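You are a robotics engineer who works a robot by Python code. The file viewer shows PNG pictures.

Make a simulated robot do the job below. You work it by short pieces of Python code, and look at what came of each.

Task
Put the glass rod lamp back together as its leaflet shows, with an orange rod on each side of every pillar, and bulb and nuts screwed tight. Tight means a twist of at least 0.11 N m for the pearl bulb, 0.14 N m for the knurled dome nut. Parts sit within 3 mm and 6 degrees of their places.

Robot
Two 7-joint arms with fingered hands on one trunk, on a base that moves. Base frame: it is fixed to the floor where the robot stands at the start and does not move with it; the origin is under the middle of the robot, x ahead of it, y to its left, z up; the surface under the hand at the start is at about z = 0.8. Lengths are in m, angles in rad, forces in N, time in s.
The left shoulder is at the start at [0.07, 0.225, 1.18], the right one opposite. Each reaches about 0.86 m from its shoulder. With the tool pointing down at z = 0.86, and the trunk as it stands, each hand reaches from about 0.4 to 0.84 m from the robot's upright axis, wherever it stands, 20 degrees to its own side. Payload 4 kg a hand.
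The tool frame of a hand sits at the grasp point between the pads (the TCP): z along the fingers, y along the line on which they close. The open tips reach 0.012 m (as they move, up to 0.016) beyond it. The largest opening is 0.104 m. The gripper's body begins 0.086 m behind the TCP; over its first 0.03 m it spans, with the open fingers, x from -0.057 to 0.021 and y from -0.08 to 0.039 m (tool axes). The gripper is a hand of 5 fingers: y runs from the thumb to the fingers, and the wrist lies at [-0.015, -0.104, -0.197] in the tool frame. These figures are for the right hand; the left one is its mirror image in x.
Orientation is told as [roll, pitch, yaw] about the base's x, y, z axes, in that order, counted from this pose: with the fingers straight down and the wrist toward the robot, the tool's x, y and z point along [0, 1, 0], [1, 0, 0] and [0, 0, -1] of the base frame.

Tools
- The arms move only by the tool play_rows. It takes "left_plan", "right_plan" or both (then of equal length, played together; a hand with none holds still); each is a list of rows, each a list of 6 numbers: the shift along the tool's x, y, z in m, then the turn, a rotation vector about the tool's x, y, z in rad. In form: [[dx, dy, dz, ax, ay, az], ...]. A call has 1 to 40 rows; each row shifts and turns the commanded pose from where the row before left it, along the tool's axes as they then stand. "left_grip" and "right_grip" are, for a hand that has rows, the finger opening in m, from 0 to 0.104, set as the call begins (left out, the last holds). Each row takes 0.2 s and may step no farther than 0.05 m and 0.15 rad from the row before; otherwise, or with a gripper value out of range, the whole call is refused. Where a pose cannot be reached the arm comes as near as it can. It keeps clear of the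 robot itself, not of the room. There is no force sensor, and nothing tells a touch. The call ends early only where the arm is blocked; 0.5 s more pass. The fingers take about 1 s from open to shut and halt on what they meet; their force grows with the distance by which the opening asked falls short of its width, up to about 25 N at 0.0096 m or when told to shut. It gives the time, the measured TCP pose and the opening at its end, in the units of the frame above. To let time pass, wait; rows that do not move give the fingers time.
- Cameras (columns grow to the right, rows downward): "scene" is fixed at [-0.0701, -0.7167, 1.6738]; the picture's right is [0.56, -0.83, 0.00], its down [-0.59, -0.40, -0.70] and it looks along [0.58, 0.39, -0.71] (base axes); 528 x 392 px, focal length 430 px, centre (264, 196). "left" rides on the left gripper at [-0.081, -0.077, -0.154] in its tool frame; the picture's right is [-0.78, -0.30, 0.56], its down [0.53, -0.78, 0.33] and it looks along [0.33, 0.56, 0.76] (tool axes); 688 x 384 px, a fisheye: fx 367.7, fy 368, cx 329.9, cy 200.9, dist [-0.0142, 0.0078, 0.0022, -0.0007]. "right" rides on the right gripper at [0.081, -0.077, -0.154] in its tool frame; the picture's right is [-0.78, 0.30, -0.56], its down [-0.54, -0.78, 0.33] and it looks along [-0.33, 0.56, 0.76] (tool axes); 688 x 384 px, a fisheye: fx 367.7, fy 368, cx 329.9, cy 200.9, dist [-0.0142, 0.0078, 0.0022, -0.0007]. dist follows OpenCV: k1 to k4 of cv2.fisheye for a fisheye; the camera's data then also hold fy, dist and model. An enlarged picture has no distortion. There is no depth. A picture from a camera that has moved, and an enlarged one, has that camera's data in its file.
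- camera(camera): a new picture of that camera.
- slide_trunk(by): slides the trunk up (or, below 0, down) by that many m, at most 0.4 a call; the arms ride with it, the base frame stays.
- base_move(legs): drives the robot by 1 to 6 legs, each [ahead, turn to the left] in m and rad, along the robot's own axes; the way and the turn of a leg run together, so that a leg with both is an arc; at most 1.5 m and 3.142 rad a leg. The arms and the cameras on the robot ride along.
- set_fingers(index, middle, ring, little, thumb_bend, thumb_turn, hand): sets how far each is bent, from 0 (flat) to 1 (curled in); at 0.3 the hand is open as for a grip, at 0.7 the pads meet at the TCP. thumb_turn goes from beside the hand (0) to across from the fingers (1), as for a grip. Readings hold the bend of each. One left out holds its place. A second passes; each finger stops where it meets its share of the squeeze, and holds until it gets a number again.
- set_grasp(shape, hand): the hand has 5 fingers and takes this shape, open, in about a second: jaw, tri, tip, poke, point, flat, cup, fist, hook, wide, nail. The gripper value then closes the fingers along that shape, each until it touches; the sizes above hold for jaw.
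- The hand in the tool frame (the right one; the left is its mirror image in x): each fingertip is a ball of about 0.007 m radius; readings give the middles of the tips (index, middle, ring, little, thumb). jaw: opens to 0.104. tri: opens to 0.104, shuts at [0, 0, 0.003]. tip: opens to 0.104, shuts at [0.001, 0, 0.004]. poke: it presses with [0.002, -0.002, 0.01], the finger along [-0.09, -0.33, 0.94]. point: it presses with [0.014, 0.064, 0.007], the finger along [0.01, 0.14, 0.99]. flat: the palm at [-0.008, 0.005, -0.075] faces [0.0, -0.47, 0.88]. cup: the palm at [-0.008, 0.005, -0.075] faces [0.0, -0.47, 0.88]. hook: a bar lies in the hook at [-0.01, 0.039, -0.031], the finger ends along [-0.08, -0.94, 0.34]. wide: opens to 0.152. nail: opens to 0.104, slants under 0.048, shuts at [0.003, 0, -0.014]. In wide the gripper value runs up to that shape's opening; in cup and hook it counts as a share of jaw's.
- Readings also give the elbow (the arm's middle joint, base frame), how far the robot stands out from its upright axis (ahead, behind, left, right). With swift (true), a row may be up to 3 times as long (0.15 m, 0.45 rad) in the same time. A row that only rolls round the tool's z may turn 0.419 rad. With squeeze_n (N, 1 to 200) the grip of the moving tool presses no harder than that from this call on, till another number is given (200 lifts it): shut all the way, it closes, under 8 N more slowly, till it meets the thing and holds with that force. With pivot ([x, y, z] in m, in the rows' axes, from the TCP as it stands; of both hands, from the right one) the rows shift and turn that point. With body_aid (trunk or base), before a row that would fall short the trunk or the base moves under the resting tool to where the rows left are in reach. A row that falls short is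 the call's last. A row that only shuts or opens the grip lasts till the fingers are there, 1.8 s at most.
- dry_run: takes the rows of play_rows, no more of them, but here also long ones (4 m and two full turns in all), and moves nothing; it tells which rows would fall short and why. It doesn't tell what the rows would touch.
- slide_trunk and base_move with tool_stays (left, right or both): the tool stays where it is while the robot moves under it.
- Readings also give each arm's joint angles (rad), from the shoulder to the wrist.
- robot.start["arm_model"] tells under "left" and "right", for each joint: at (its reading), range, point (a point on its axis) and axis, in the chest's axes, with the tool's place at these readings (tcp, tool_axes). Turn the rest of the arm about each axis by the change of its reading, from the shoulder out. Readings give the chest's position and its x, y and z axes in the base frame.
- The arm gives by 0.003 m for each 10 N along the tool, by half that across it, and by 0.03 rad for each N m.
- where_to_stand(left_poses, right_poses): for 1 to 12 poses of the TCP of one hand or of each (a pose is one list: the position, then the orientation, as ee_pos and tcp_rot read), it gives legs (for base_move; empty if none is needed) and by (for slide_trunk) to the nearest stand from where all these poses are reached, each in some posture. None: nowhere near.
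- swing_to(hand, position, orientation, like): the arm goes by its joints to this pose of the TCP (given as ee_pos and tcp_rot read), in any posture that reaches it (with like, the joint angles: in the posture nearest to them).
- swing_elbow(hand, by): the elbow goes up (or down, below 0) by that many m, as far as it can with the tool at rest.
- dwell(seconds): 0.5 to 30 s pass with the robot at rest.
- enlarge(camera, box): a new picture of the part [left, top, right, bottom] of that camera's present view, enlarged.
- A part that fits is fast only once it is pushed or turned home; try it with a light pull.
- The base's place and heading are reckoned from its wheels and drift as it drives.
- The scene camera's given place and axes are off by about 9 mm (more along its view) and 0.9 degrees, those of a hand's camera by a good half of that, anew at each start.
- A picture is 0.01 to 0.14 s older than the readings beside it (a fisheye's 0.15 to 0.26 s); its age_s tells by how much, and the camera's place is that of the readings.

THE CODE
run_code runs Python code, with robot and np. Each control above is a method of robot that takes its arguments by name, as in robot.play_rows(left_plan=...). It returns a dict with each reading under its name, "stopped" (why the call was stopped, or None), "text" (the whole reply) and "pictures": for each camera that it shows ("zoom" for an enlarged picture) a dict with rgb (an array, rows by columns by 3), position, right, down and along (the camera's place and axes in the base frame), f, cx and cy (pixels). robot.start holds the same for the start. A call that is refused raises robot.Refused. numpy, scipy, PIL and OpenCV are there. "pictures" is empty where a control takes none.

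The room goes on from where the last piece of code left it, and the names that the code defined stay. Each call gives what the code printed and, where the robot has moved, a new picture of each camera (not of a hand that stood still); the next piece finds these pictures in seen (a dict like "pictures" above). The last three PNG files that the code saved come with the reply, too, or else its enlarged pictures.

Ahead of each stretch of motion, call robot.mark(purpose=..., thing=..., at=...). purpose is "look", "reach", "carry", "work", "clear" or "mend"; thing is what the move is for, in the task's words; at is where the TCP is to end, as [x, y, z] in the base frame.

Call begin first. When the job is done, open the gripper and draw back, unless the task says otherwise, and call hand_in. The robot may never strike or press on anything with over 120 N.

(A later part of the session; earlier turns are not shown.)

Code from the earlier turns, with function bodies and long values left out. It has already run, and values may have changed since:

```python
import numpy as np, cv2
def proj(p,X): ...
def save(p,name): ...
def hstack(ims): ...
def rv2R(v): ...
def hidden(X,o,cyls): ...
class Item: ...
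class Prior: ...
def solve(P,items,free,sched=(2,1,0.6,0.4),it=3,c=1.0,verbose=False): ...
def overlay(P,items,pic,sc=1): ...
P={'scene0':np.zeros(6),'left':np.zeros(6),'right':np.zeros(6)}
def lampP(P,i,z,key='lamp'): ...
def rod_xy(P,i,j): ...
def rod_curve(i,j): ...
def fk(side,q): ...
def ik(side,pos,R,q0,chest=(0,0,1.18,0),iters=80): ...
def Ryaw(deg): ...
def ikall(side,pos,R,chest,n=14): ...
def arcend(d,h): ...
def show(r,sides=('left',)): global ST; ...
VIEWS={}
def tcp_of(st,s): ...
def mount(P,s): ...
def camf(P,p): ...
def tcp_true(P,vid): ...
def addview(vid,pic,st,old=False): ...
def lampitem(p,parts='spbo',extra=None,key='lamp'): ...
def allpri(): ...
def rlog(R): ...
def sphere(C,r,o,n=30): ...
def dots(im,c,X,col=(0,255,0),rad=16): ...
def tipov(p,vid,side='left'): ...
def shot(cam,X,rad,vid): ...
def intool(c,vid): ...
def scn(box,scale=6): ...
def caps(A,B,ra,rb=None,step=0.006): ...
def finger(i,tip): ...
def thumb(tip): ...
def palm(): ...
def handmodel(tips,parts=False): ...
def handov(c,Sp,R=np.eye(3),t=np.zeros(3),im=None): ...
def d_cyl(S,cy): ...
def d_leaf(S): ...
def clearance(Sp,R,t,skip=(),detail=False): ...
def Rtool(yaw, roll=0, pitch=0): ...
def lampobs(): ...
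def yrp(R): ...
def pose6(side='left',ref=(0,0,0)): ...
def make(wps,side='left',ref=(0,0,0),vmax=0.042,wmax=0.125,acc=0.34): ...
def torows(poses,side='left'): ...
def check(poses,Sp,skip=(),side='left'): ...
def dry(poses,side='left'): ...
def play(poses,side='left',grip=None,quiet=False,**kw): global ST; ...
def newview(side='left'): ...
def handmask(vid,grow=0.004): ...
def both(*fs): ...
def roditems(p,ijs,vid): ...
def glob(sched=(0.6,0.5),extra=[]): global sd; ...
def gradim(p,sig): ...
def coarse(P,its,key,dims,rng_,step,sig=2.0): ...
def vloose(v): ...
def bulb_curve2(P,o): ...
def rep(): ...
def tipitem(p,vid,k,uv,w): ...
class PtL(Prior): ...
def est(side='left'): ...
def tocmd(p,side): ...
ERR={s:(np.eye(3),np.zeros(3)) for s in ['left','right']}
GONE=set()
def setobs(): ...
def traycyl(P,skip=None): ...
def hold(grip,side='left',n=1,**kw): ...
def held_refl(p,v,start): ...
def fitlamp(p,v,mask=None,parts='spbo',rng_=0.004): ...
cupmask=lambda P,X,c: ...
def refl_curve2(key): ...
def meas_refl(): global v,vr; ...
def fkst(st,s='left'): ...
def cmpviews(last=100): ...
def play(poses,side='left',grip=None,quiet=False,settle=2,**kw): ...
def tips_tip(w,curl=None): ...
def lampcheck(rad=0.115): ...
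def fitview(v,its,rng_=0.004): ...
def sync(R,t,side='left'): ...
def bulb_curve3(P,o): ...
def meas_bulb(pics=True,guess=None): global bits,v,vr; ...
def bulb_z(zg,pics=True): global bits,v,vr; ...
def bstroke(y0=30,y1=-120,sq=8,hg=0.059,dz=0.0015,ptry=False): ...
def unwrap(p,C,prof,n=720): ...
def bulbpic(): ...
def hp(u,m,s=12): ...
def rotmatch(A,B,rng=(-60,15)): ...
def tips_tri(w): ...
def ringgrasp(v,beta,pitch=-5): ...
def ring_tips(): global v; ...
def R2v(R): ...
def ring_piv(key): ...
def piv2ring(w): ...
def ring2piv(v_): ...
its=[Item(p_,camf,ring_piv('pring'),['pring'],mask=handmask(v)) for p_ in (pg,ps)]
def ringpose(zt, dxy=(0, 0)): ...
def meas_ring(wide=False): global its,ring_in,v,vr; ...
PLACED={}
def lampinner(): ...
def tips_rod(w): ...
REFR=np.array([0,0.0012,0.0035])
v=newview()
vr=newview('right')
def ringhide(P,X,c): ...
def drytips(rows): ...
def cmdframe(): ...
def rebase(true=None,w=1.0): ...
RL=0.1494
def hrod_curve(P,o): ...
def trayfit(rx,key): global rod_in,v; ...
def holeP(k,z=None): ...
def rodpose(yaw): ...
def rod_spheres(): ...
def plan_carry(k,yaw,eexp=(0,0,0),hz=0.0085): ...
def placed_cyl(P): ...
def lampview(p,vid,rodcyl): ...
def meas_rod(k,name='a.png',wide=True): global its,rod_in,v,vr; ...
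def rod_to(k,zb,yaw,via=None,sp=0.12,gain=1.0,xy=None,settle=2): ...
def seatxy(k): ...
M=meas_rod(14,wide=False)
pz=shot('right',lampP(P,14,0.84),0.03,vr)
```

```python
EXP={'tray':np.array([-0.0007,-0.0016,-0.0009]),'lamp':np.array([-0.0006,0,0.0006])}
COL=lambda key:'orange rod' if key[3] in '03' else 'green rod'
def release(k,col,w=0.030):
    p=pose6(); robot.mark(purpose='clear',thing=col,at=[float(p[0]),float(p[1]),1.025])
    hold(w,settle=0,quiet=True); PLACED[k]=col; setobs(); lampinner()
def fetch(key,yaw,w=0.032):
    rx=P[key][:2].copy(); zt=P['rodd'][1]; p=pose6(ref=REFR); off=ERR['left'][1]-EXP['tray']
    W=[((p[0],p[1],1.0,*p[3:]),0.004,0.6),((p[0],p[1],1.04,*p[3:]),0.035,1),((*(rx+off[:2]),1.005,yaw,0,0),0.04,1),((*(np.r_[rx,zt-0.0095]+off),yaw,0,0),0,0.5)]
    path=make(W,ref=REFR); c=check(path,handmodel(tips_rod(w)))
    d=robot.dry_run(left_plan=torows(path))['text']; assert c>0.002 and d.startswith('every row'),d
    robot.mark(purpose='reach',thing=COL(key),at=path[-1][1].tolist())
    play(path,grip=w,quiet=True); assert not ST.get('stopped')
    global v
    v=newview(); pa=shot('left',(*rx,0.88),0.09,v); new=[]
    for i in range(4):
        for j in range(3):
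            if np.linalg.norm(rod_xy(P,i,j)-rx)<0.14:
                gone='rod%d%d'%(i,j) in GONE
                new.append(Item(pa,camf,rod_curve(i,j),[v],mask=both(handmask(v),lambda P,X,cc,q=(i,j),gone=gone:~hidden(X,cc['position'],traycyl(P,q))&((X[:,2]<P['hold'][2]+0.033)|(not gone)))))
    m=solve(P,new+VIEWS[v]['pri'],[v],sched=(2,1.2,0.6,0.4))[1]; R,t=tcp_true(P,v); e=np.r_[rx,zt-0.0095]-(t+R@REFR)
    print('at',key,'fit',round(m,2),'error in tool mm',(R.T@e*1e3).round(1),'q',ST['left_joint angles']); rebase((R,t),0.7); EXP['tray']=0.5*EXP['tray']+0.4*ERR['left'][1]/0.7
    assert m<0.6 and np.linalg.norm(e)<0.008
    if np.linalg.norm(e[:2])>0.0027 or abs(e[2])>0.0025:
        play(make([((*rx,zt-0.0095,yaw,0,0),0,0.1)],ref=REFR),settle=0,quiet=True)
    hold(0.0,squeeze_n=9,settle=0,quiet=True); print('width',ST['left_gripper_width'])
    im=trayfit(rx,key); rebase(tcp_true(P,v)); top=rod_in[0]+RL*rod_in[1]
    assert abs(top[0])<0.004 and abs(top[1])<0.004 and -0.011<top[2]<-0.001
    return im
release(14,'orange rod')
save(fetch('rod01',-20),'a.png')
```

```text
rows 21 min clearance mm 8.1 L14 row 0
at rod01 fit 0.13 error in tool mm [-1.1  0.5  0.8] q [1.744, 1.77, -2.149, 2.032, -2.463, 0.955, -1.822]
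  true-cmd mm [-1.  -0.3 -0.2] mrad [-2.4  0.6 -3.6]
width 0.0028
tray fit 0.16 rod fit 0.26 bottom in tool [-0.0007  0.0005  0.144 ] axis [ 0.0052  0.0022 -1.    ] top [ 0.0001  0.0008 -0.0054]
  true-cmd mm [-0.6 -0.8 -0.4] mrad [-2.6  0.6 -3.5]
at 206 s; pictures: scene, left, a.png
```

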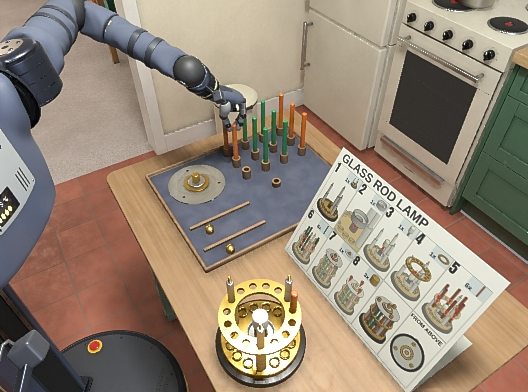

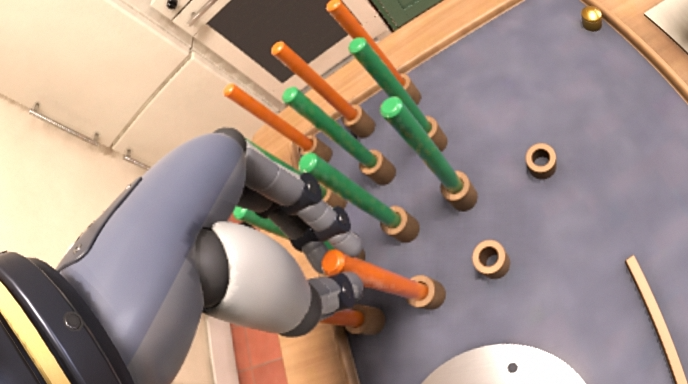

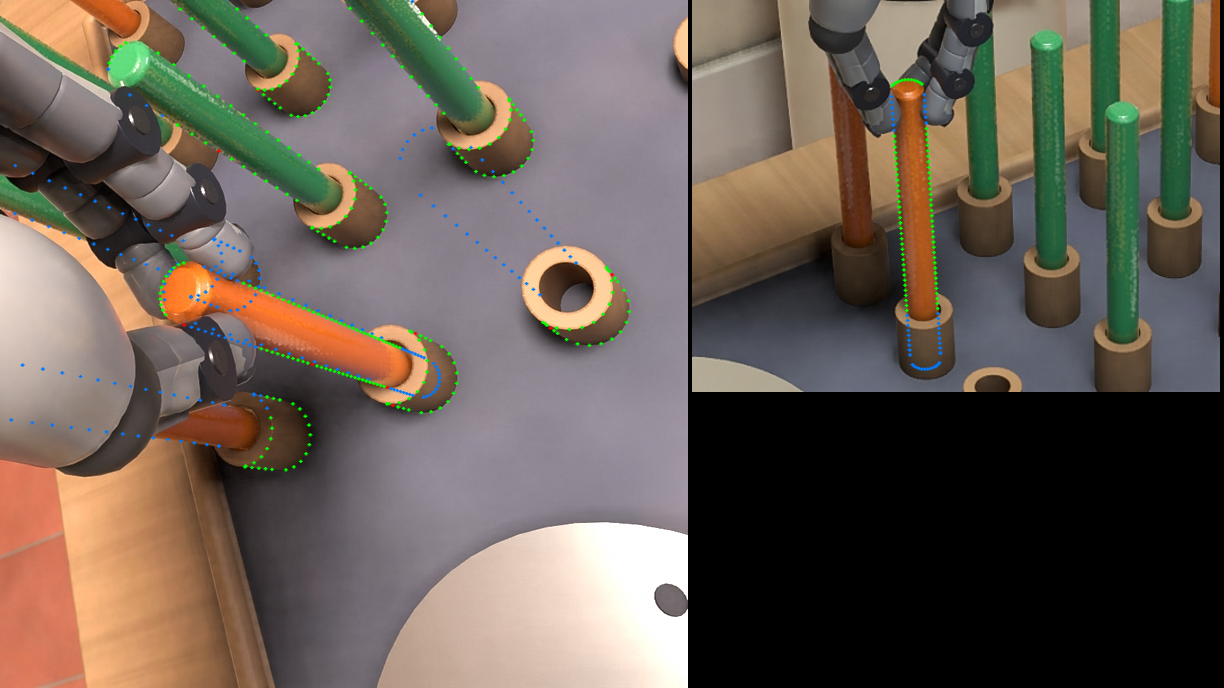

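```python
import inspect
print(PLACED,GONE)
print({k:ST[k] for k in ST if k not in ('pictures','text')})
print(pose6(ref=rod_in[0]), rod_in, EXP, ERR['left'][1])
path=plan_carry(1,-5,eexp=EXP['lamp'],hz=0.0085)
dry(path)
for q in path: print((q[1]+q[0]@rod_in[0]).round(4))
```

```text
{14: 'orange rod'} {'ring', 'rod01', 'rod02', 'bulb', 'refl'}
{'stopped': None, 'clock': 205.5, 'left_ee_pos': [0.7148, -0.0993, 0.9494], 'left_tcp_rot': [0.002, -0.001, -0.354], 'left_gripper_width': 0.0028, 'left_shape': 'tri', 'left_bend': [0.68, 0.69, 0.99, 1.0, 0.68, 1.0], 'left_fingertips': [[-0.0094, 0.0084, 0.0039], [0.0084, 0.0075, 0.0034], [0.0249, -0.0071, -0.0602], [0.0364, -0.0086, -0.0672], [0.0003, -0.0111, 0.0035]], 'left_joint angles': [1.744, 1.77, -2.149, 2.032, -2.463, 0.953, -1.822], 'left_elbow': [0.5403, 0.2314, 1.2567], 'right_ee_pos': [-0.0589, -0.5749, 1.1368], 'right_tcp_rot': [-0.001, 0.001, -1.04], 'right_gripper_width': 0.1036, 'right_shape': 'jaw', 'right_bend': [0.3, 0.3, 0.3, 0.3, 0.3, 0.97], 'right_fingertips': [[0.0061, 0.0578, 0.0022], [-0.0105, 0.0589, 0.0045], [-0.0277, 0.0596, 0.0003], [-0.0428, 0.0571, -0.0193], [-0.0007, -0.0593, 0.0027]], 'right_joint angles': [0.124, 2.356, -0.368, 2.313, 1.545, -0.403, 0.831], 'right_elbow': [-0.3195, -0.317, 1.5054], "left joints allow a turn about the tool's z of": [0.698, -5.411], 'trunk travel left (down, up)': [-0.774, 0.166], 'robot x, y, heading': [0.0545, -0.0292, -1.04], 'stands out': [0.489, 0.27, 0.616, 0.54], 'chest position': [0.0533, -0.0296, 1.2763], 'chest axes': [[0.5069, -0.862, -0.0001], [0.862, 0.5069, -0.0001], [0.0001, -0.0001, 1.0]]}
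[  0.7172  -0.1009   0.8057 -20.2199   0.0213   0.0756] (array([-0.0007,  0.0005,  0.144 ]), array([ 0.0052,  0.0022, -1.    ])) {'tray': array([-0.0007, -0.0009, -0.0005]), 'lamp': array([-0.0006,  0.    ,  0.0006])} [-0.0006 -0.0008 -0.0004]
carry 20 rows, lift 0.875 cross 0.965 clearance 17.7 pil0
every row is in reach
left fingertips at the last pose, as now bent (base frame): [[0.363, -0.486, 1.065], [0.364, -0.468, 1.065], [0.349, -0.451, 1.13], [0.35, -0.44, 1.136], [0.343, -0.475, 1.066]]
[ 0.7172 -0.1009  0.8185]
[ 0.7172 -0.1009  0.8366]
[ 0.7172 -0.1009  0.8547]
[ 0.7099 -0.1085  0.8749]
[ 0.6941 -0.1249  0.8835]
[ 0.6712 -0.1487  0.892 ]
[ 0.6439 -0.1772  0.9021]
[ 0.6165 -0.2056  0.9122]
[ 0.5891 -0.234   0.9223]
[ 0.5618 -0.2625  0.9324]
[ 0.5344 -0.2909  0.9426]
[ 0.5072 -0.3193  0.9519]
[ 0.4797 -0.3479  0.9588]
[ 0.4519 -0.3769  0.9632]
[ 0.4241 -0.406   0.9649]
[ 0.3963 -0.435   0.965 ]
[ 0.3756 -0.4567  0.965 ]
[ 0.3605 -0.4725  0.9567]
[ 0.3558 -0.4774  0.9358]
[ 0.3558 -0.4774  0.9249]
at 206 s; pictures: scene
```

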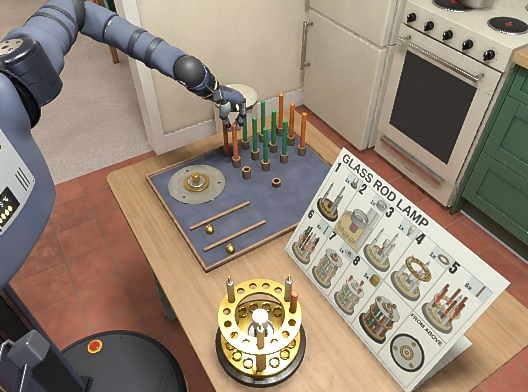

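```python
k=1; yaw=-5
robot.mark(purpose='carry',thing='orange rod',at=holeP(k,0.973).tolist())
play(path)
M=meas_rod(k); rebase(tcp_true(P,v)); save(M['im2'],'b.png'); print(M['B'],holeP(k))
```

```text
t 210.1 stopped None chest [0.0531, -0.0291, 1.2777]
  left [0.3559, -0.4768, 1.0682] [ 0.23  0.   -4.93] w 0.0028 tri bend [0.68, 0.69, 1.0, 1.0, 0.68, 1.0] q [1.838, 0.113, -1.932, 1.58, -1.749, 1.716, -0.775] elb [0.4606, -0.2425, 1.3561]
  read-plan mm [ 0.9  0.6 -0.7] mrad [-1.   2.3  1.3]
fits 0.25 0.21 0.49 [108, 51, 40] | bottom over ring 7.4 over plate 95.3 | hole off [-4.5  2.6] socket off [-8.5  5. ] tilt [ 2.24 -1.55] | top in tool [-0.9  1.4 -5.6]
  true-cmd mm [ 0.5 -0.4 -0.5] mrad [-2.2  2.3 -0.2]
[ 0.3513 -0.4739  0.9248] [ 0.3558 -0.4766  0.9174]
at 210 s; pictures: scene, left, a.png, b.png
```

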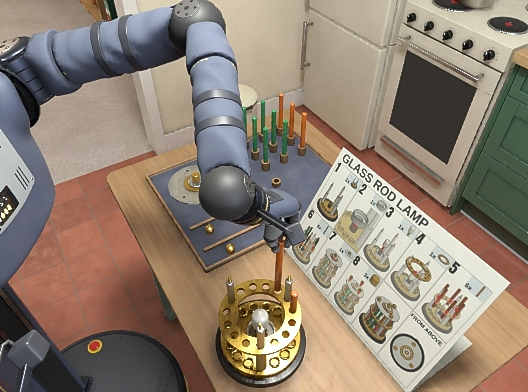

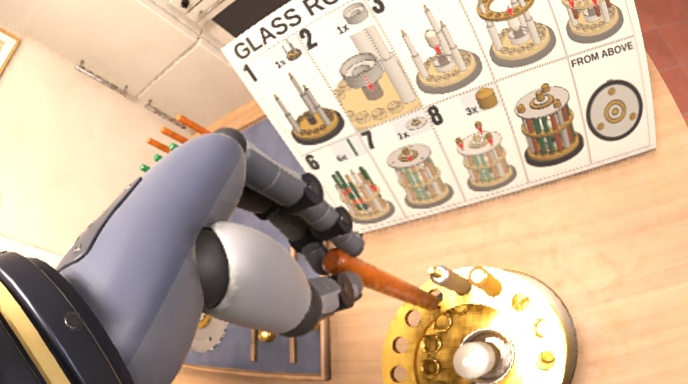

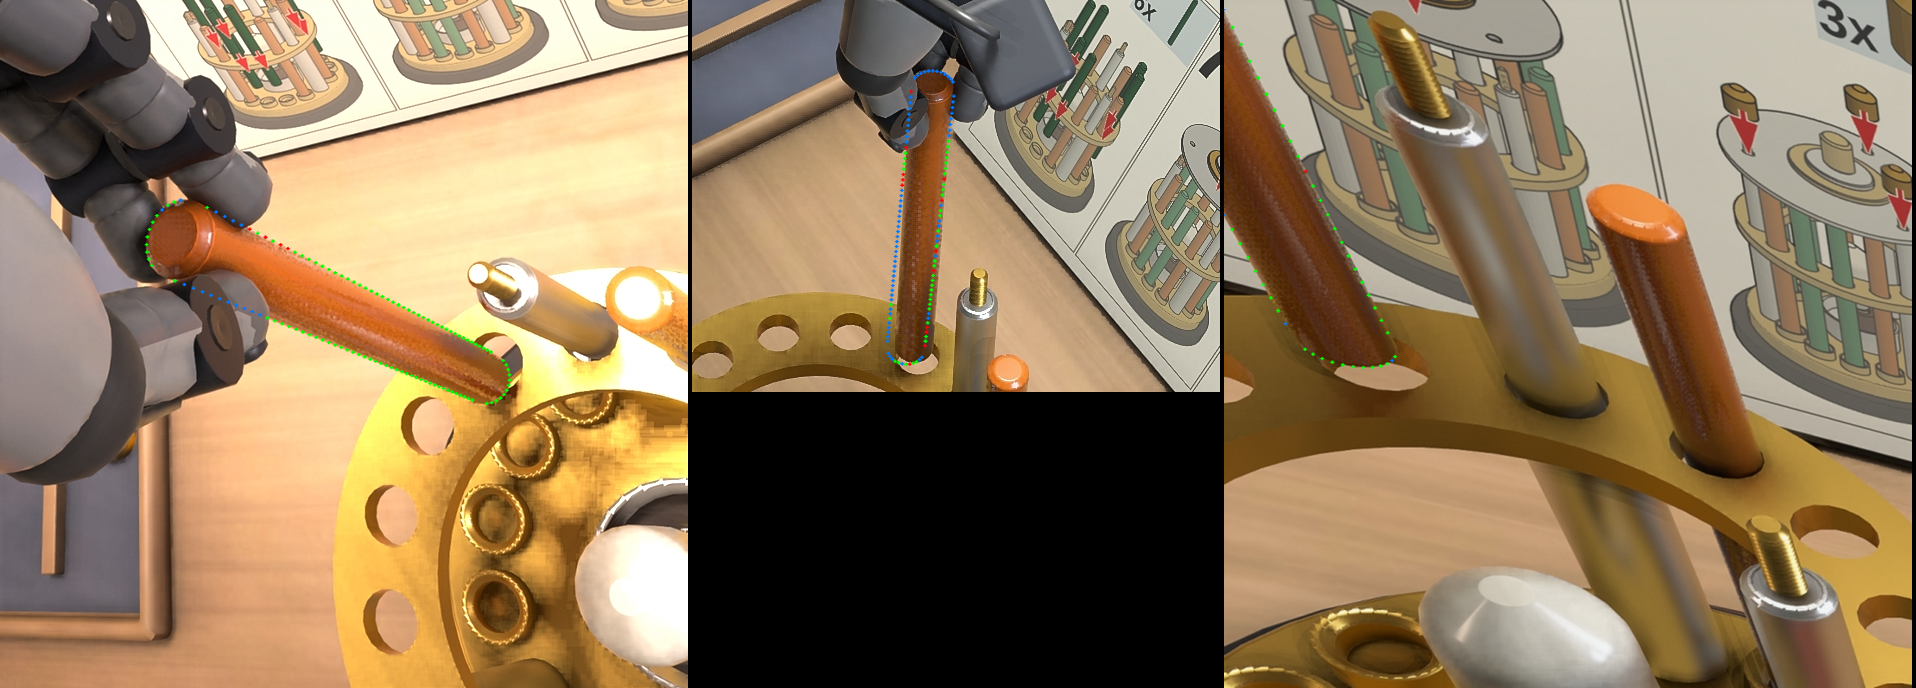

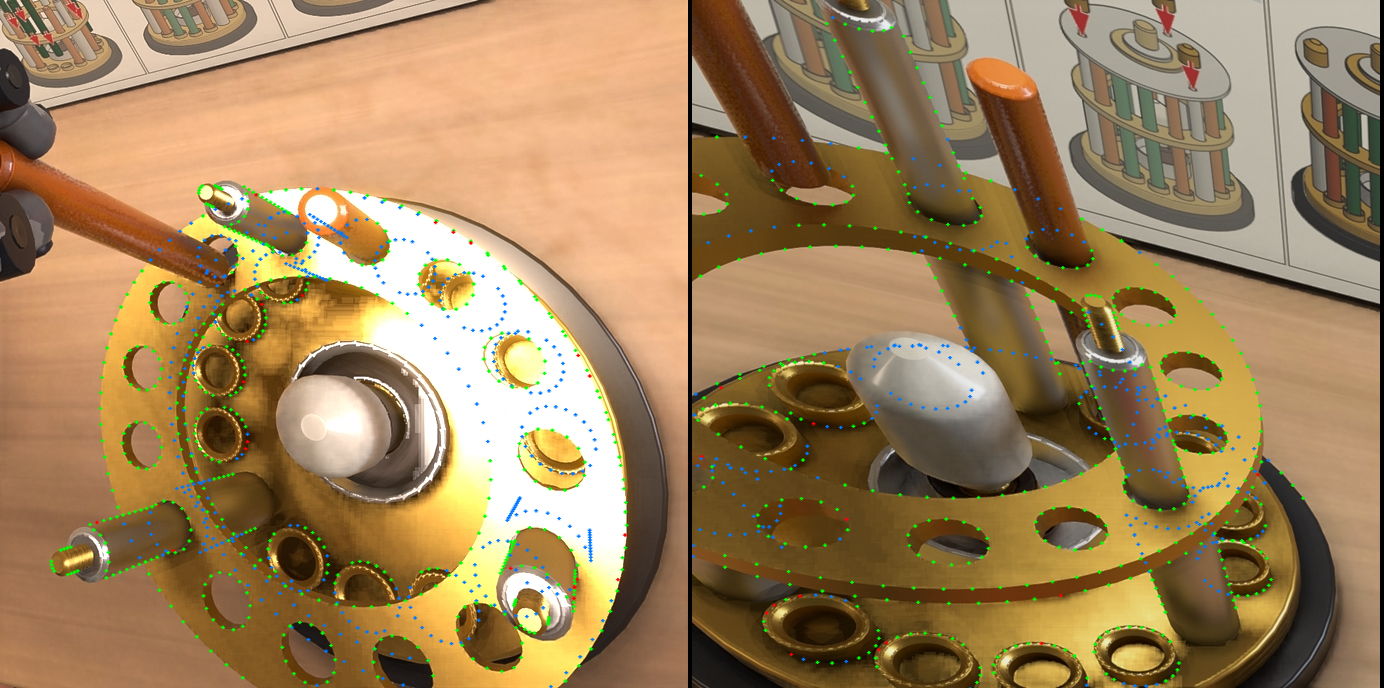

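```python
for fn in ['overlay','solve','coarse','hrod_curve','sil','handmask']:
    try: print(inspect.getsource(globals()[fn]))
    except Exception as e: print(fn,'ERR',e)
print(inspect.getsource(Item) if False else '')
import subprocess
print(subprocess.run("grep -n 'class Item' -A 60 /workdir/runs/start0/lib*.py | head -120",shell=True,capture_output=True,text=True).stdout)
for I in its: print(I.pic['position'] if hasattr(I,'pic') else None)
```

```text
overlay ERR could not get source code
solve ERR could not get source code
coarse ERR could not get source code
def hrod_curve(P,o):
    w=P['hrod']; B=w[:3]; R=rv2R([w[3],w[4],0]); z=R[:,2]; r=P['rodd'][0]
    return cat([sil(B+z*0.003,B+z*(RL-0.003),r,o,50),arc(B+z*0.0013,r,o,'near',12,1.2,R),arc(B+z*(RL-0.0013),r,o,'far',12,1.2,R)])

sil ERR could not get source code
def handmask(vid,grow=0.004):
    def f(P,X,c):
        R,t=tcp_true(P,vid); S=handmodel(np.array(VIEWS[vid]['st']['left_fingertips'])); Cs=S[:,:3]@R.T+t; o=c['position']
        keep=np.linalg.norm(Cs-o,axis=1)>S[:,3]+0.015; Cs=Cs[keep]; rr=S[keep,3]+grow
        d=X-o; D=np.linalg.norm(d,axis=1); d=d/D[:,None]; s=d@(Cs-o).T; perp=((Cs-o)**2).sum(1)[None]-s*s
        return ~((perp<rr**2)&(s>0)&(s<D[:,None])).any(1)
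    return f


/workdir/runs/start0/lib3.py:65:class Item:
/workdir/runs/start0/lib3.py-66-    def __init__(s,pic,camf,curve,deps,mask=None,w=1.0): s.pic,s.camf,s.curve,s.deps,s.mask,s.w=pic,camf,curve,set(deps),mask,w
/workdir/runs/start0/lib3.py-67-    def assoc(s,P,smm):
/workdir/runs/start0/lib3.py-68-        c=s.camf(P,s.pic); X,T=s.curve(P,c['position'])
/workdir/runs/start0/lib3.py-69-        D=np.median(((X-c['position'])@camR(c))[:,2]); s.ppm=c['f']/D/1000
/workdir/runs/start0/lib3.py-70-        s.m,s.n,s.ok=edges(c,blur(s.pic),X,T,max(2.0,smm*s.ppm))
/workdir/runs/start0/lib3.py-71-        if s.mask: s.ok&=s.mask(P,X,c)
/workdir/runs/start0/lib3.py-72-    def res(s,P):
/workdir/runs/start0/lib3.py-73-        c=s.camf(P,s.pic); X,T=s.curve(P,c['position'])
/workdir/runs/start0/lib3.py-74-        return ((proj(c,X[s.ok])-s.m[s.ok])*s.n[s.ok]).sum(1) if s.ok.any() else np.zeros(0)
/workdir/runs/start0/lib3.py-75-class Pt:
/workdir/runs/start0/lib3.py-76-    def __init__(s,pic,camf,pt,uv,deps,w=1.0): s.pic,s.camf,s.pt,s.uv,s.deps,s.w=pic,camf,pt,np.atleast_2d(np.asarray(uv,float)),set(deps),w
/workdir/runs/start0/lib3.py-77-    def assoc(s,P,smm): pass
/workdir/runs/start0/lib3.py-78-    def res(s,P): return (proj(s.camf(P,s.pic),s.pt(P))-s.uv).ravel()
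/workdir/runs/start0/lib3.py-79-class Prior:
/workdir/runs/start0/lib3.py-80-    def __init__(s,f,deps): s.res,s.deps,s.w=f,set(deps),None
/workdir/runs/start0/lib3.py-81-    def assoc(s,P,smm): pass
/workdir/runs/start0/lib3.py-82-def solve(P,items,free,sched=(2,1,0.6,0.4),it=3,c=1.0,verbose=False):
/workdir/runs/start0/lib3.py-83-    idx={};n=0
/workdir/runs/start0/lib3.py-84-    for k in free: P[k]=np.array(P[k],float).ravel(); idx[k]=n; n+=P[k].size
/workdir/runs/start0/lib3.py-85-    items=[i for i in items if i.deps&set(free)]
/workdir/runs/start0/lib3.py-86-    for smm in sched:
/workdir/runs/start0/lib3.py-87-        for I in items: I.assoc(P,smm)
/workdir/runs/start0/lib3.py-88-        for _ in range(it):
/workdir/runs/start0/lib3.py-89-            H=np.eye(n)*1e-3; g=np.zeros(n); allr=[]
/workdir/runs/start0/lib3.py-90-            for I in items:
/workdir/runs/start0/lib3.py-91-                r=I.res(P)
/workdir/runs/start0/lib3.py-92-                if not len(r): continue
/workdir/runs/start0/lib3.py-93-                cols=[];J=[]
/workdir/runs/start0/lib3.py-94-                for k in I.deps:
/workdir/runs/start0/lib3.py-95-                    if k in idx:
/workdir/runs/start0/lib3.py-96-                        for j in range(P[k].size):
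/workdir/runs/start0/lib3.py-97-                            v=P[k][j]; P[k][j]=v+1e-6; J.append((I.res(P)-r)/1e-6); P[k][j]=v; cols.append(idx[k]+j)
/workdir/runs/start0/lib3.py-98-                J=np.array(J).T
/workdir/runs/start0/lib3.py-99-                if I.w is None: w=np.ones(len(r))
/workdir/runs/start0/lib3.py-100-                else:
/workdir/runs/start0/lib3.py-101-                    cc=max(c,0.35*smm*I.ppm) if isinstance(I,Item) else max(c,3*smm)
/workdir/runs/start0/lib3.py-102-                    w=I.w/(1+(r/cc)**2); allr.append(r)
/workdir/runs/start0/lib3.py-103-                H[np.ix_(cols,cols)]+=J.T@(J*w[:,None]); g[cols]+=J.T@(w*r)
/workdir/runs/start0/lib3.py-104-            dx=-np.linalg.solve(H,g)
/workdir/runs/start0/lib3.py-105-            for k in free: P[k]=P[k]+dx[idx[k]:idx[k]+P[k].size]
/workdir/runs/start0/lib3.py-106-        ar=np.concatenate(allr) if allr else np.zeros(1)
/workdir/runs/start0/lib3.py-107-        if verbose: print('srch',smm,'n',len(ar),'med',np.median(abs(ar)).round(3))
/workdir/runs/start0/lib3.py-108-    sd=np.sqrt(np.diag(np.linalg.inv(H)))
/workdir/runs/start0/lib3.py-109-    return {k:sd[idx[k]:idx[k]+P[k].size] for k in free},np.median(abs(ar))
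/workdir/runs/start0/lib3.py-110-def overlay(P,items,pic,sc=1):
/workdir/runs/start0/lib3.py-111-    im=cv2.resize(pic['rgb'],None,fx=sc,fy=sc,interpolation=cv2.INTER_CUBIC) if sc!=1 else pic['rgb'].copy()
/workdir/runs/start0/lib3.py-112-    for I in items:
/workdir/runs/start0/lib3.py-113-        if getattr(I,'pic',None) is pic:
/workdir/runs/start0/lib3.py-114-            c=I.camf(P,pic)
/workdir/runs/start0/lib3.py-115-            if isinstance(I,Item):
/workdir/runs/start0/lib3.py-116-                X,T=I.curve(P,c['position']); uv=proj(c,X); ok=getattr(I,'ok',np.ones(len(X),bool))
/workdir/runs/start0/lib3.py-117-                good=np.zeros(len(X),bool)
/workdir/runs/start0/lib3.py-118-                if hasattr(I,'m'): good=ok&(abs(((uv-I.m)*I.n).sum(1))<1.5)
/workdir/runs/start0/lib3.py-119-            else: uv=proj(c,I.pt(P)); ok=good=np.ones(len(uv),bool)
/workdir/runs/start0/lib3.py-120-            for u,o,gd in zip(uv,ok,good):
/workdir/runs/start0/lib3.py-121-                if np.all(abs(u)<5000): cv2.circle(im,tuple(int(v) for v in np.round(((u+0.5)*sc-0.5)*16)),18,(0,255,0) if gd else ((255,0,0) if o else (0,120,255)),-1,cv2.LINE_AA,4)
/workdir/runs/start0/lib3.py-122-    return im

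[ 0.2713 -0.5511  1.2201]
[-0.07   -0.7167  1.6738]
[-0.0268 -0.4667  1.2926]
at 210 s; pictures: none, as the robot has not moved
```

```python
t0=P['trod'].copy(); print(t0)
pri=[Prior(lambda P:(P['trod']-t0)/[0.003,0.003,0.003,0.05,0.05],['trod'])]
for sub in ([0,1,2],[0,1],[0,2],[1,2]):
    P['trod']=t0.copy()
    sd,m=solve(P,[its[i] for i in sub]+pri,['trod'],sched=(3,2.5,2,1.5,1,0.6))
    w=P['trod']; z=rv2R([w[3],w[4],0])[:,2]; B=w[:3]-RL*z
    for I in its: I.assoc(P,1.5)
    print(sub,round(m,2),'top',w[:3].round(4),'B-h',((B-holeP(k))*1e3).round(1),[(int(I.ok.sum()),round(float(np.median(abs(I.res(P)))),2)) for I in its])
P['trod']=t0.copy()
solve(P,its+pri,['trod'],sched=(3,2.5,2,1.5,1,0.6))
save(hstack([overlay(P,its,I.pic) for I in its]),'a.png')
print(lampcheck())
```

```text
[ 0.3571 -0.478   1.074   0.027   0.0391]
[0, 1, 2] 0.47 top [ 0.3572 -0.478   1.074 ] B-h [-4.5  2.6  7.3] [(109, 0.33), (80, 1.89), (40, 0.45)]
[0, 1] 0.42 top [ 0.3559 -0.4789  1.0759] B-h [-5.2  2.   9.3] [(112, 0.35), (83, 1.93), (40, 4.11)]
[0, 2] 0.4 top [ 0.3571 -0.4779  1.074 ] B-h [-4.5  2.6  7.3] [(110, 0.38), (80, 1.95), (40, 0.49)]
[1, 2] 0.32 top [ 0.3562 -0.4777  1.0691] B-h [0.9 2.5 2.3] [(93, 2.68), (99, 0.25), (41, 0.64)]
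lamp shift mm/mrad [ 0.04  0.12 -0.17] med 0.26
({'position': array([-0.07  , -0.7167,  1.6738]), 'right': array([ 0.562 , -0.8271,  0.    ]), 'down': array([-0.5903, -0.401 , -0.7005]), 'along': array([ 0.5795,  0.3937, -0.7136]), 'f': 1417.5, 'cx': 258.6, 'cy': -191.6, 'age_s': 0.085, 'rgb': array([[[128,  99,  72],
        [124,  96,  68],
        [124,  97,  68],
        ...,
        [186, 193, 189],
        [185, 193, 188],
        [185, 193, 189]],

       [[128, 100,  72],
        [123,  95,  67],
        [124,  96,  68],
        ...,
        [185, 192, 187],
        [185, 192, 187],
        [186, 193, 188]],

       [[129, 100,  72],
        [122,  93,  65],
        [122,  94,  65],
        ...,
        [186, 194, 188],
        [185, 192, 186],
        [187, 194, 188]],

       ...,

       [[ 84,  51,  41],
        [ 86,  53,  42],
        [ 86,  51,  40],
        ...,
        [208, 176, 140],
        [208, 175, 140],
        [207, 174, 139]],

       [[ 86,  54,  42],
        [ 86,  52,  41],
        [ 87,  53,  41],
        ...,
        [207, 175, 140],
        [208, 176, 141],
        [209, 176, 142]],

       [[ 87,  54,  42],
        [ 87,  53,  41],
        [ 89,  55,  42],
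        ...,
        [205, 174, 139],
        [207, 175, 139],
        [210, 176, 142]]], shape=(392, 528, 3), dtype=uint8), 'cam': 'scene', 'view': 'scene', '_R': array([[ 0.562 , -0.5903,  0.5795],
       [-0.8272, -0.401 ,  0.3937],
       [-0.    , -0.7005, -0.7136]]), '_g': array([[[126,  98,  70],
        [125,  97,  69],
        [124,  97,  68],
        ...,
        [185, 193, 188],
        [185, 193, 188],
        [185, 193, 188]],

       [[126,  97,  69],
        [124,  96,  68],
        [124,  96,  68],
        ...,
        [185, 193, 187],
        [185, 193, 187],
        [185, 193, 188]],

       [[126,  97,  69],
        [124,  96,  68],
        [123,  95,  67],
        ...,
        [185, 193, 187],
        [185, 193, 187],
        [185, 193, 187]],

       ...,

       [[ 85,  52,  41],
        [ 86,  52,  41],
        [ 86,  52,  41],
        ...,
        [208, 175, 140],
        [208, 175, 140],
        [208, 175, 140]],

       [[ 86,  53,  41],
        [ 86,  53,  41],
        [ 87,  53,  41],
        ...,
        [207, 175, 140],
        [208, 175, 140],
        [208, 176, 141]],

       [[ 87,  53,  42],
        [ 87,  53,  41],
        [ 88,  54,  42],
        ...,
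        [207, 175, 140],
        [208, 175, 140],
        [208, 176, 141]]], shape=(392, 528, 3), dtype=uint8)}, <Item object at 0x7f3c359bfed0>)
at 210 s; pictures: a.png
```

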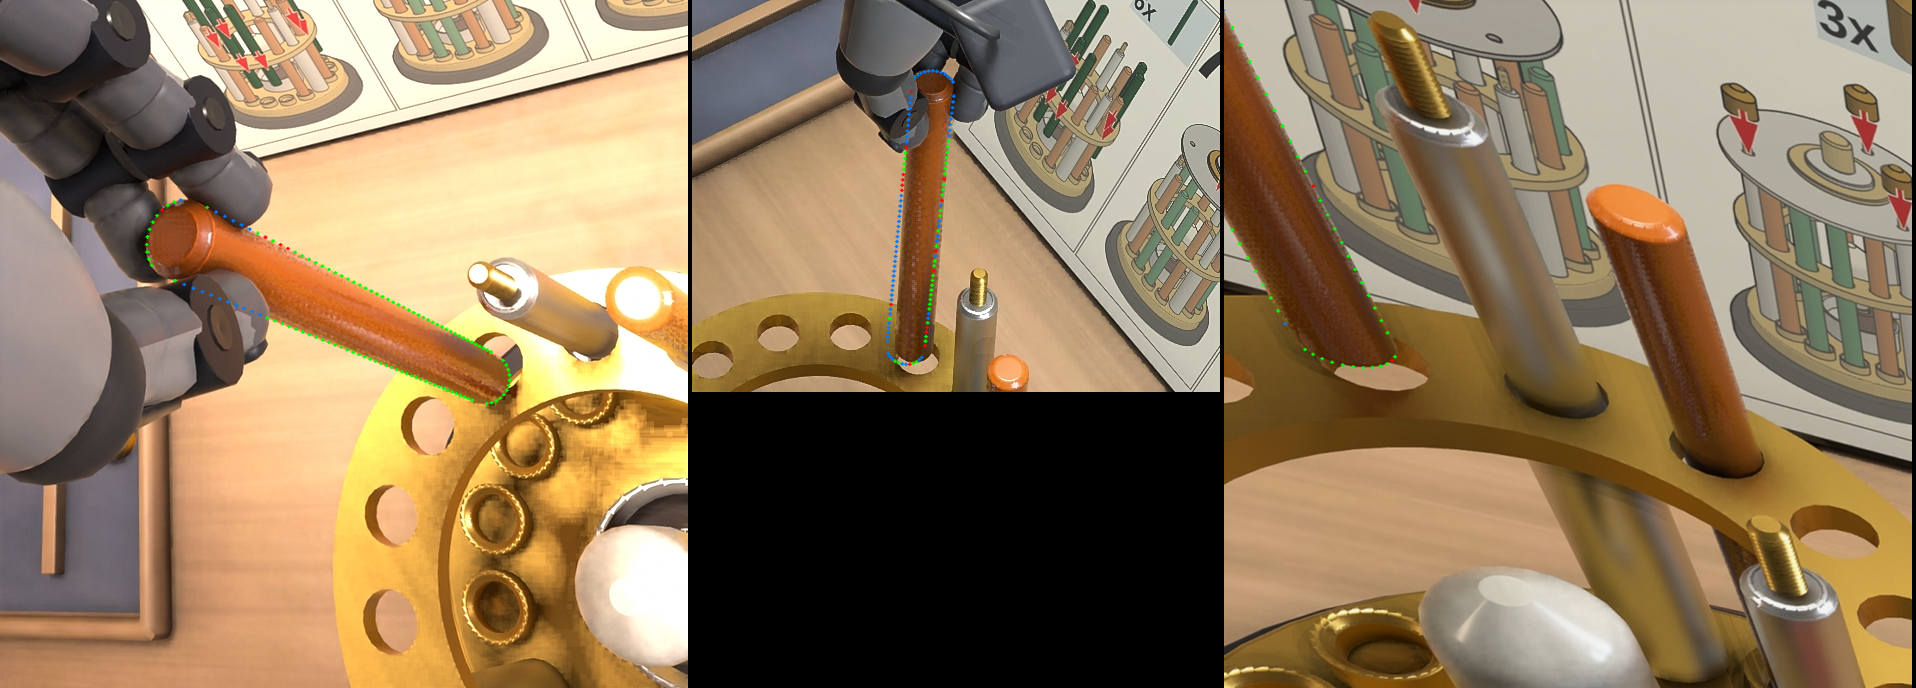

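```python
P['trod']=t0.copy()
h=holeP(1)
pz=shot('scene',h+[0,0,0.012],0.025,v)
c=camf(P,pz); im=cv2.resize(pz['rgb'],None,fx=2,fy=2,interpolation=cv2.INTER_CUBIC); im0=im.copy()
X,T=its[1].curve(P,c['position'])
a=np.linspace(0,6.28,30)
Xs=[X]+[holeP(q)+np.c_[np.cos(a),np.sin(a),0*a]*P['ringd'][4 if len(P['ringd'])>4 else 2] for q in (0,1,2)]
print(P['ringd'])
for u in proj(c,np.vstack(Xs)):
    if abs(u).max()<3000: cv2.circle(im,tuple(int(q) for q in np.round((u+0.5)*2-0.5)),2,(0,255,0),-1)
save(hstack([im0[:, :980],im[:, :980]]),'a.png')
```

```text
[0.0799 0.0488 0.0078 0.0639 0.0079]
at 210 s; pictures: a.png
```

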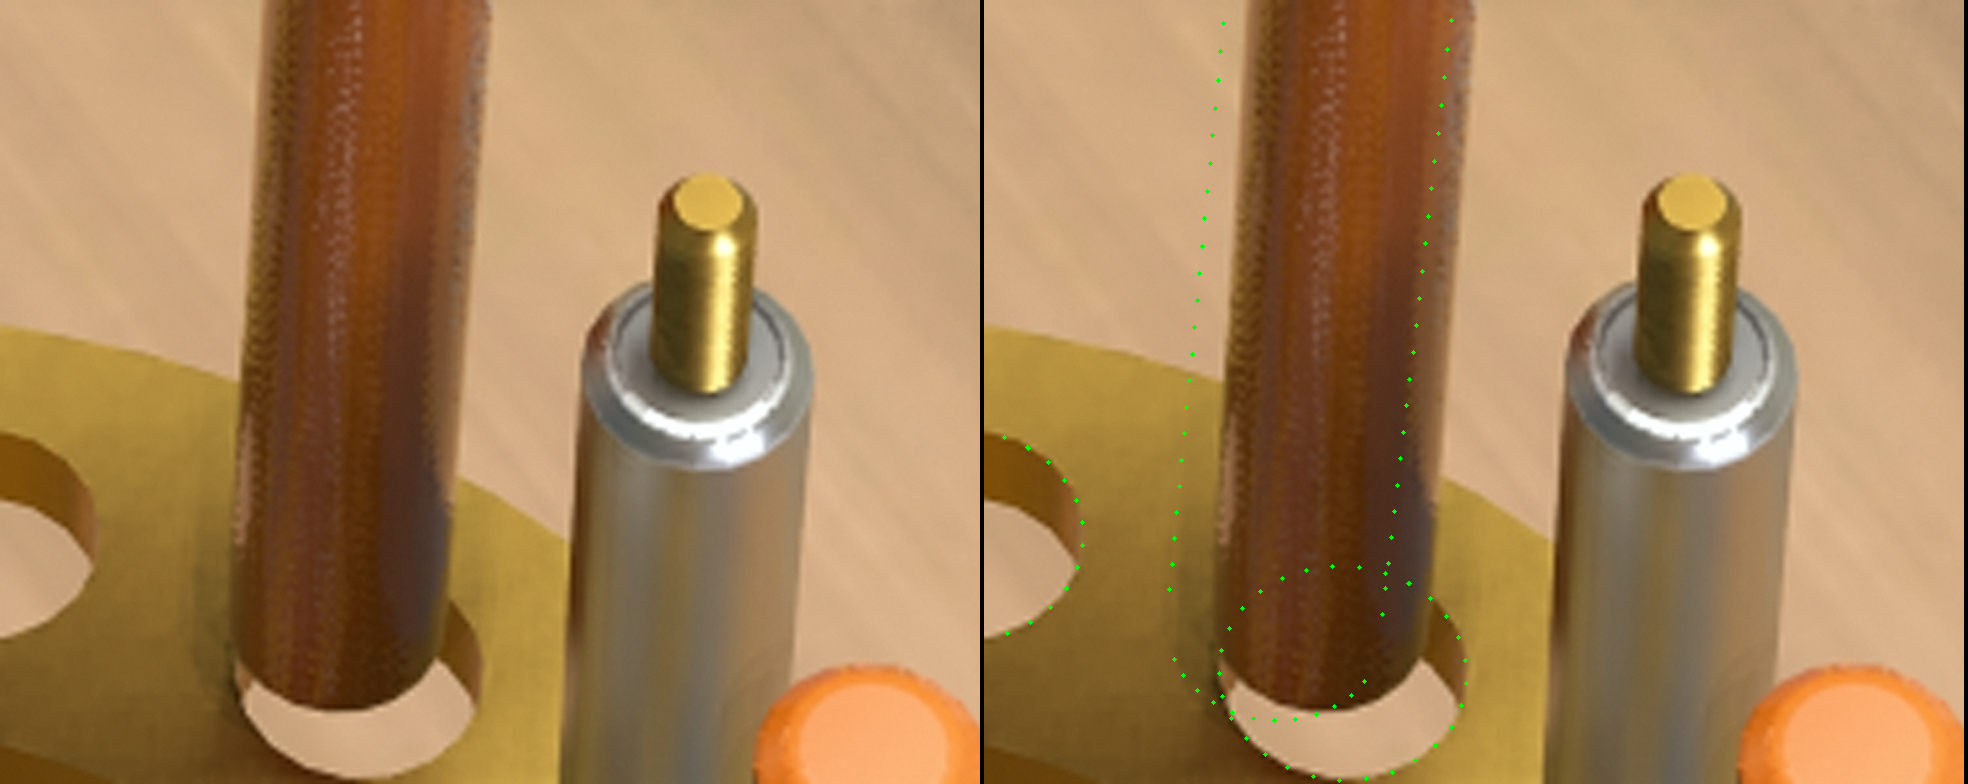

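```python
for i in range(3):
    M=meas_rod(k); r=robot.camera(camera='scene'); print(r.get('clock'), r['pictures']['scene'].get('age_s'))
```

```text
fits 0.25 0.21 0.38 [107, 50, 42] | bottom over ring 7.5 over plate 95.3 | hole off [-4.6  2.6] socket off [-8.5  5. ] tilt [ 2.23 -1.55] | top in tool [-0.9  1.4 -5.6]
None 0.085
fits 0.22 0.20 0.40 [107, 50, 41] | bottom over ring 7.5 over plate 95.3 | hole off [-4.6  2.6] socket off [-8.5  5. ] tilt [ 2.24 -1.54] | top in tool [-0.9  1.4 -5.6]
None 0.085
fits 0.26 0.21 0.41 [107, 51, 41] | bottom over ring 7.4 over plate 95.3 | hole off [-4.6  2.6] socket off [-8.5  5. ] tilt [ 2.23 -1.53] | top in tool [-0.9  1.4 -5.6]
None 0.085
at 210 s; pictures: a.png
```

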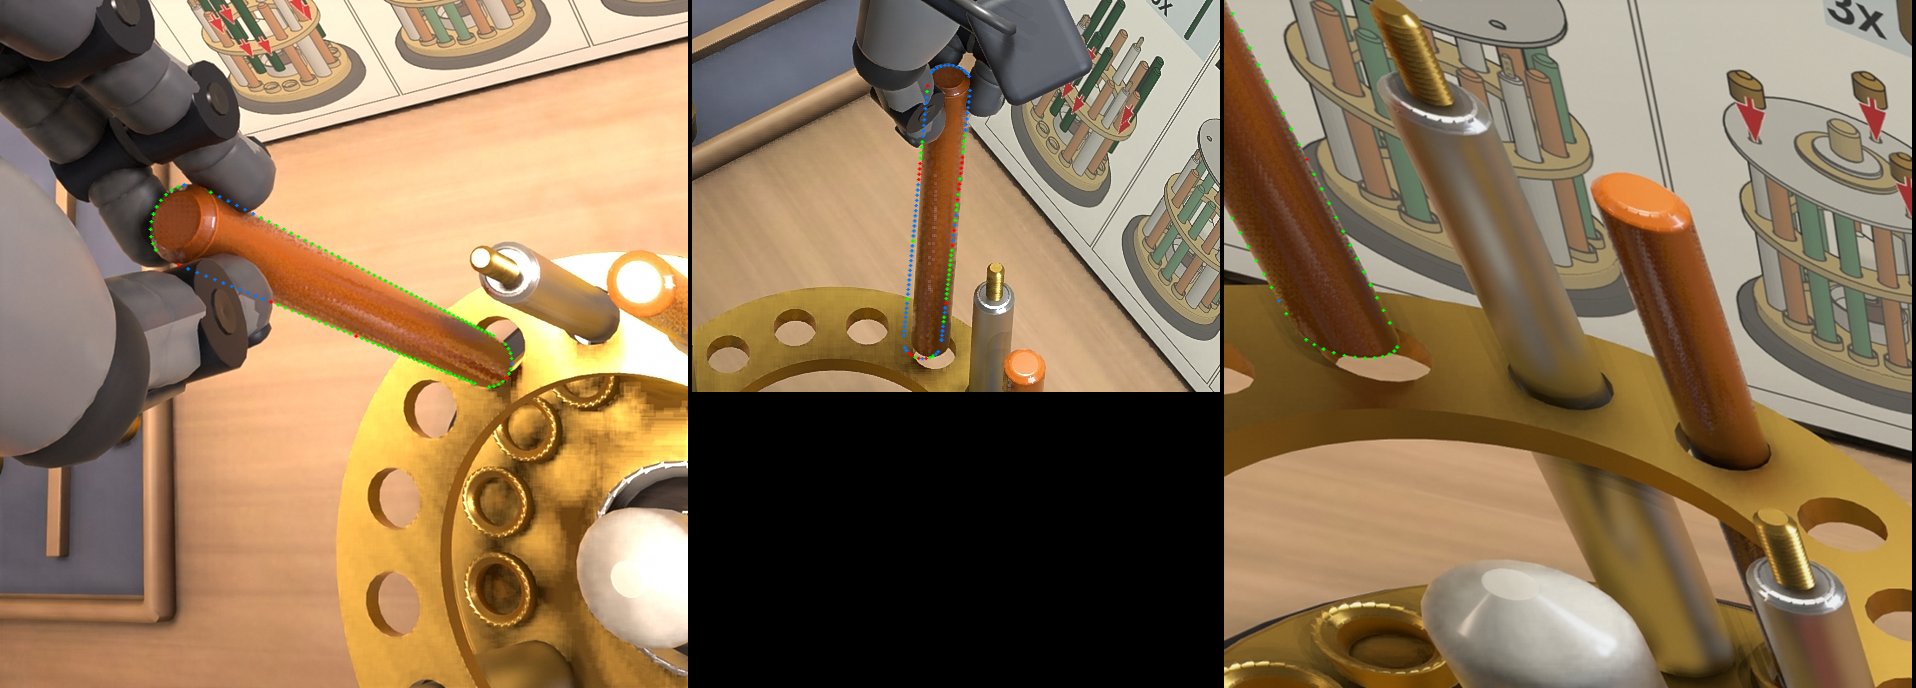

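```python
hold(None,n=3,settle=0,quiet=True)
M=meas_rod(k); print(ST['clock'])
print([ (I.pic.get('age_s')) for I in its],[(int(I.ok.sum()),round(float(np.median(abs(I.res(P)))),2)) for I in its])
```

```text
fits 0.26 0.21 0.27 [109, 94, 43] | bottom over ring 7.6 over plate 95.5 | hole off [-2.6 -0.1] socket off [-5.4  0.3] tilt [ 1.52 -0.24] | top in tool [-0.5  1.4 -5.6]
210.8
[0.196, 0.088, 0.174] [(109, 0.28), (94, 0.16), (43, 0.6)]
at 211 s; pictures: scene, a.png
```

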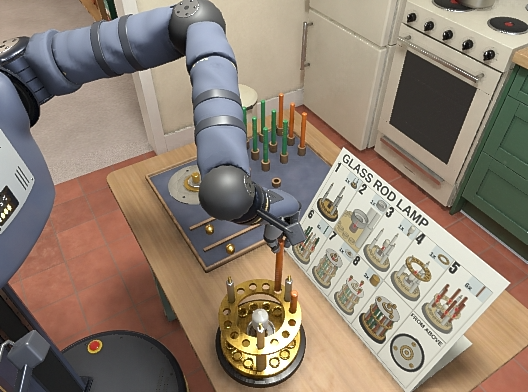

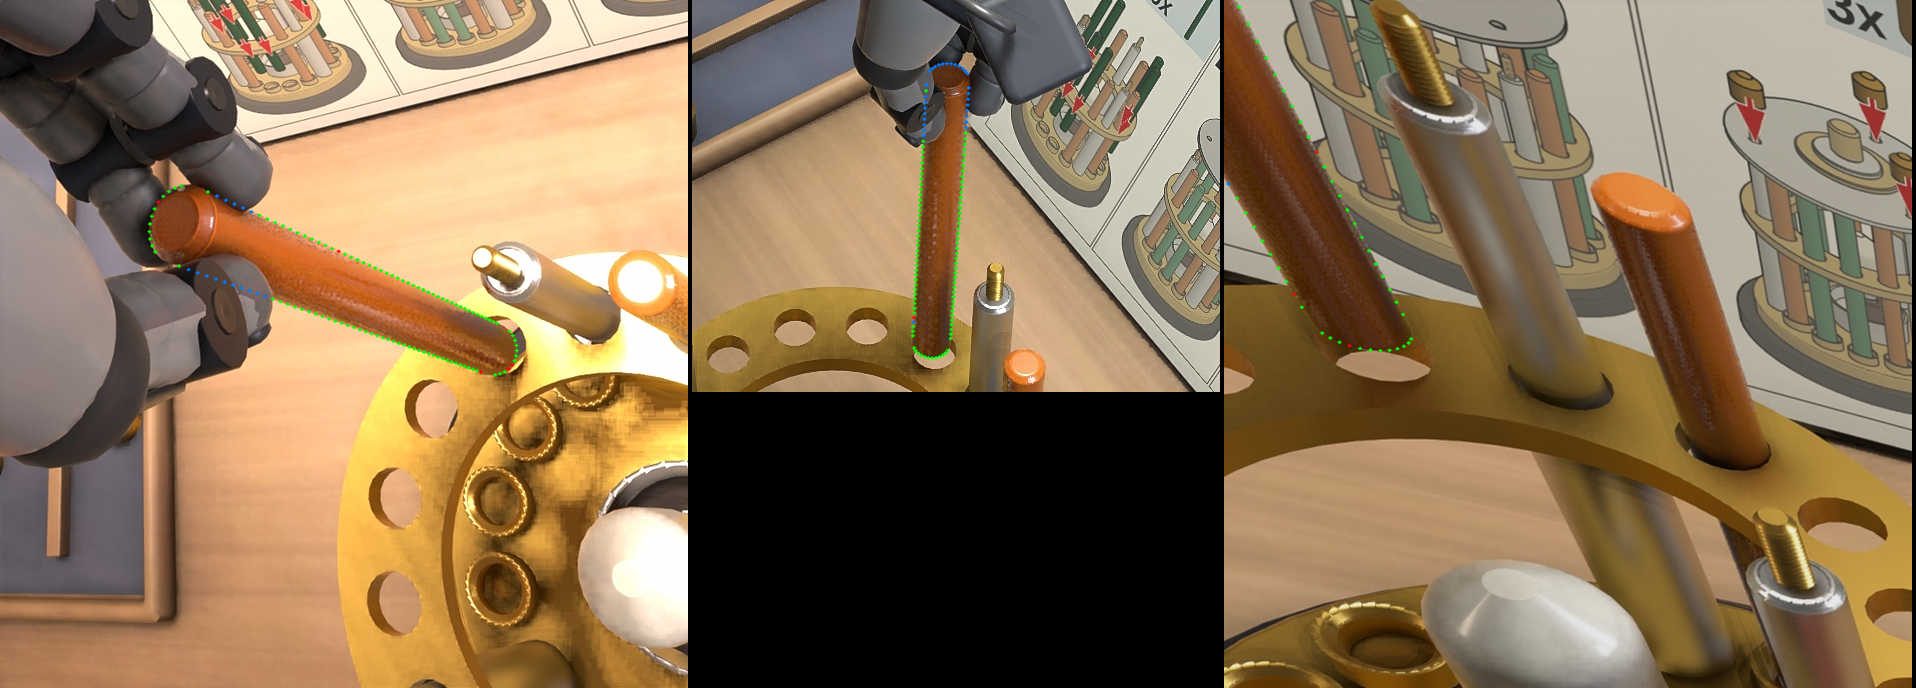

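```python
hold(None,n=2,settle=0,quiet=True)
M=meas_rod(k); print(ST['clock'],P['trod'],ST['left_fingertips'])
print([ (I.pic.get('age_s')) for I in its],[(int(I.ok.sum()),round(float(np.median(abs(I.res(P)))),2)) for I in its])
```

```text
fits 0.25 0.21 0.28 [107, 95, 42] | bottom over ring 7.5 over plate 95.4 | hole off [-2.5 -0.1] socket off [-5.3  0.3] tilt [ 1.54 -0.22] | top in tool [-0.4  1.6 -5.4]
211.3 [ 0.3574 -0.4772  1.0743  0.0039  0.0269] [[-0.0094, 0.0084, 0.0039], [0.0084, 0.0075, 0.0034], [0.0254, -0.0052, -0.0644], [0.0367, -0.0045, -0.0703], [0.0004, -0.0112, 0.0028]]
[0.198, 0.091, 0.176] [(107, 0.31), (95, 0.19), (42, 0.55)]
at 211 s; pictures: scene, a.png
```

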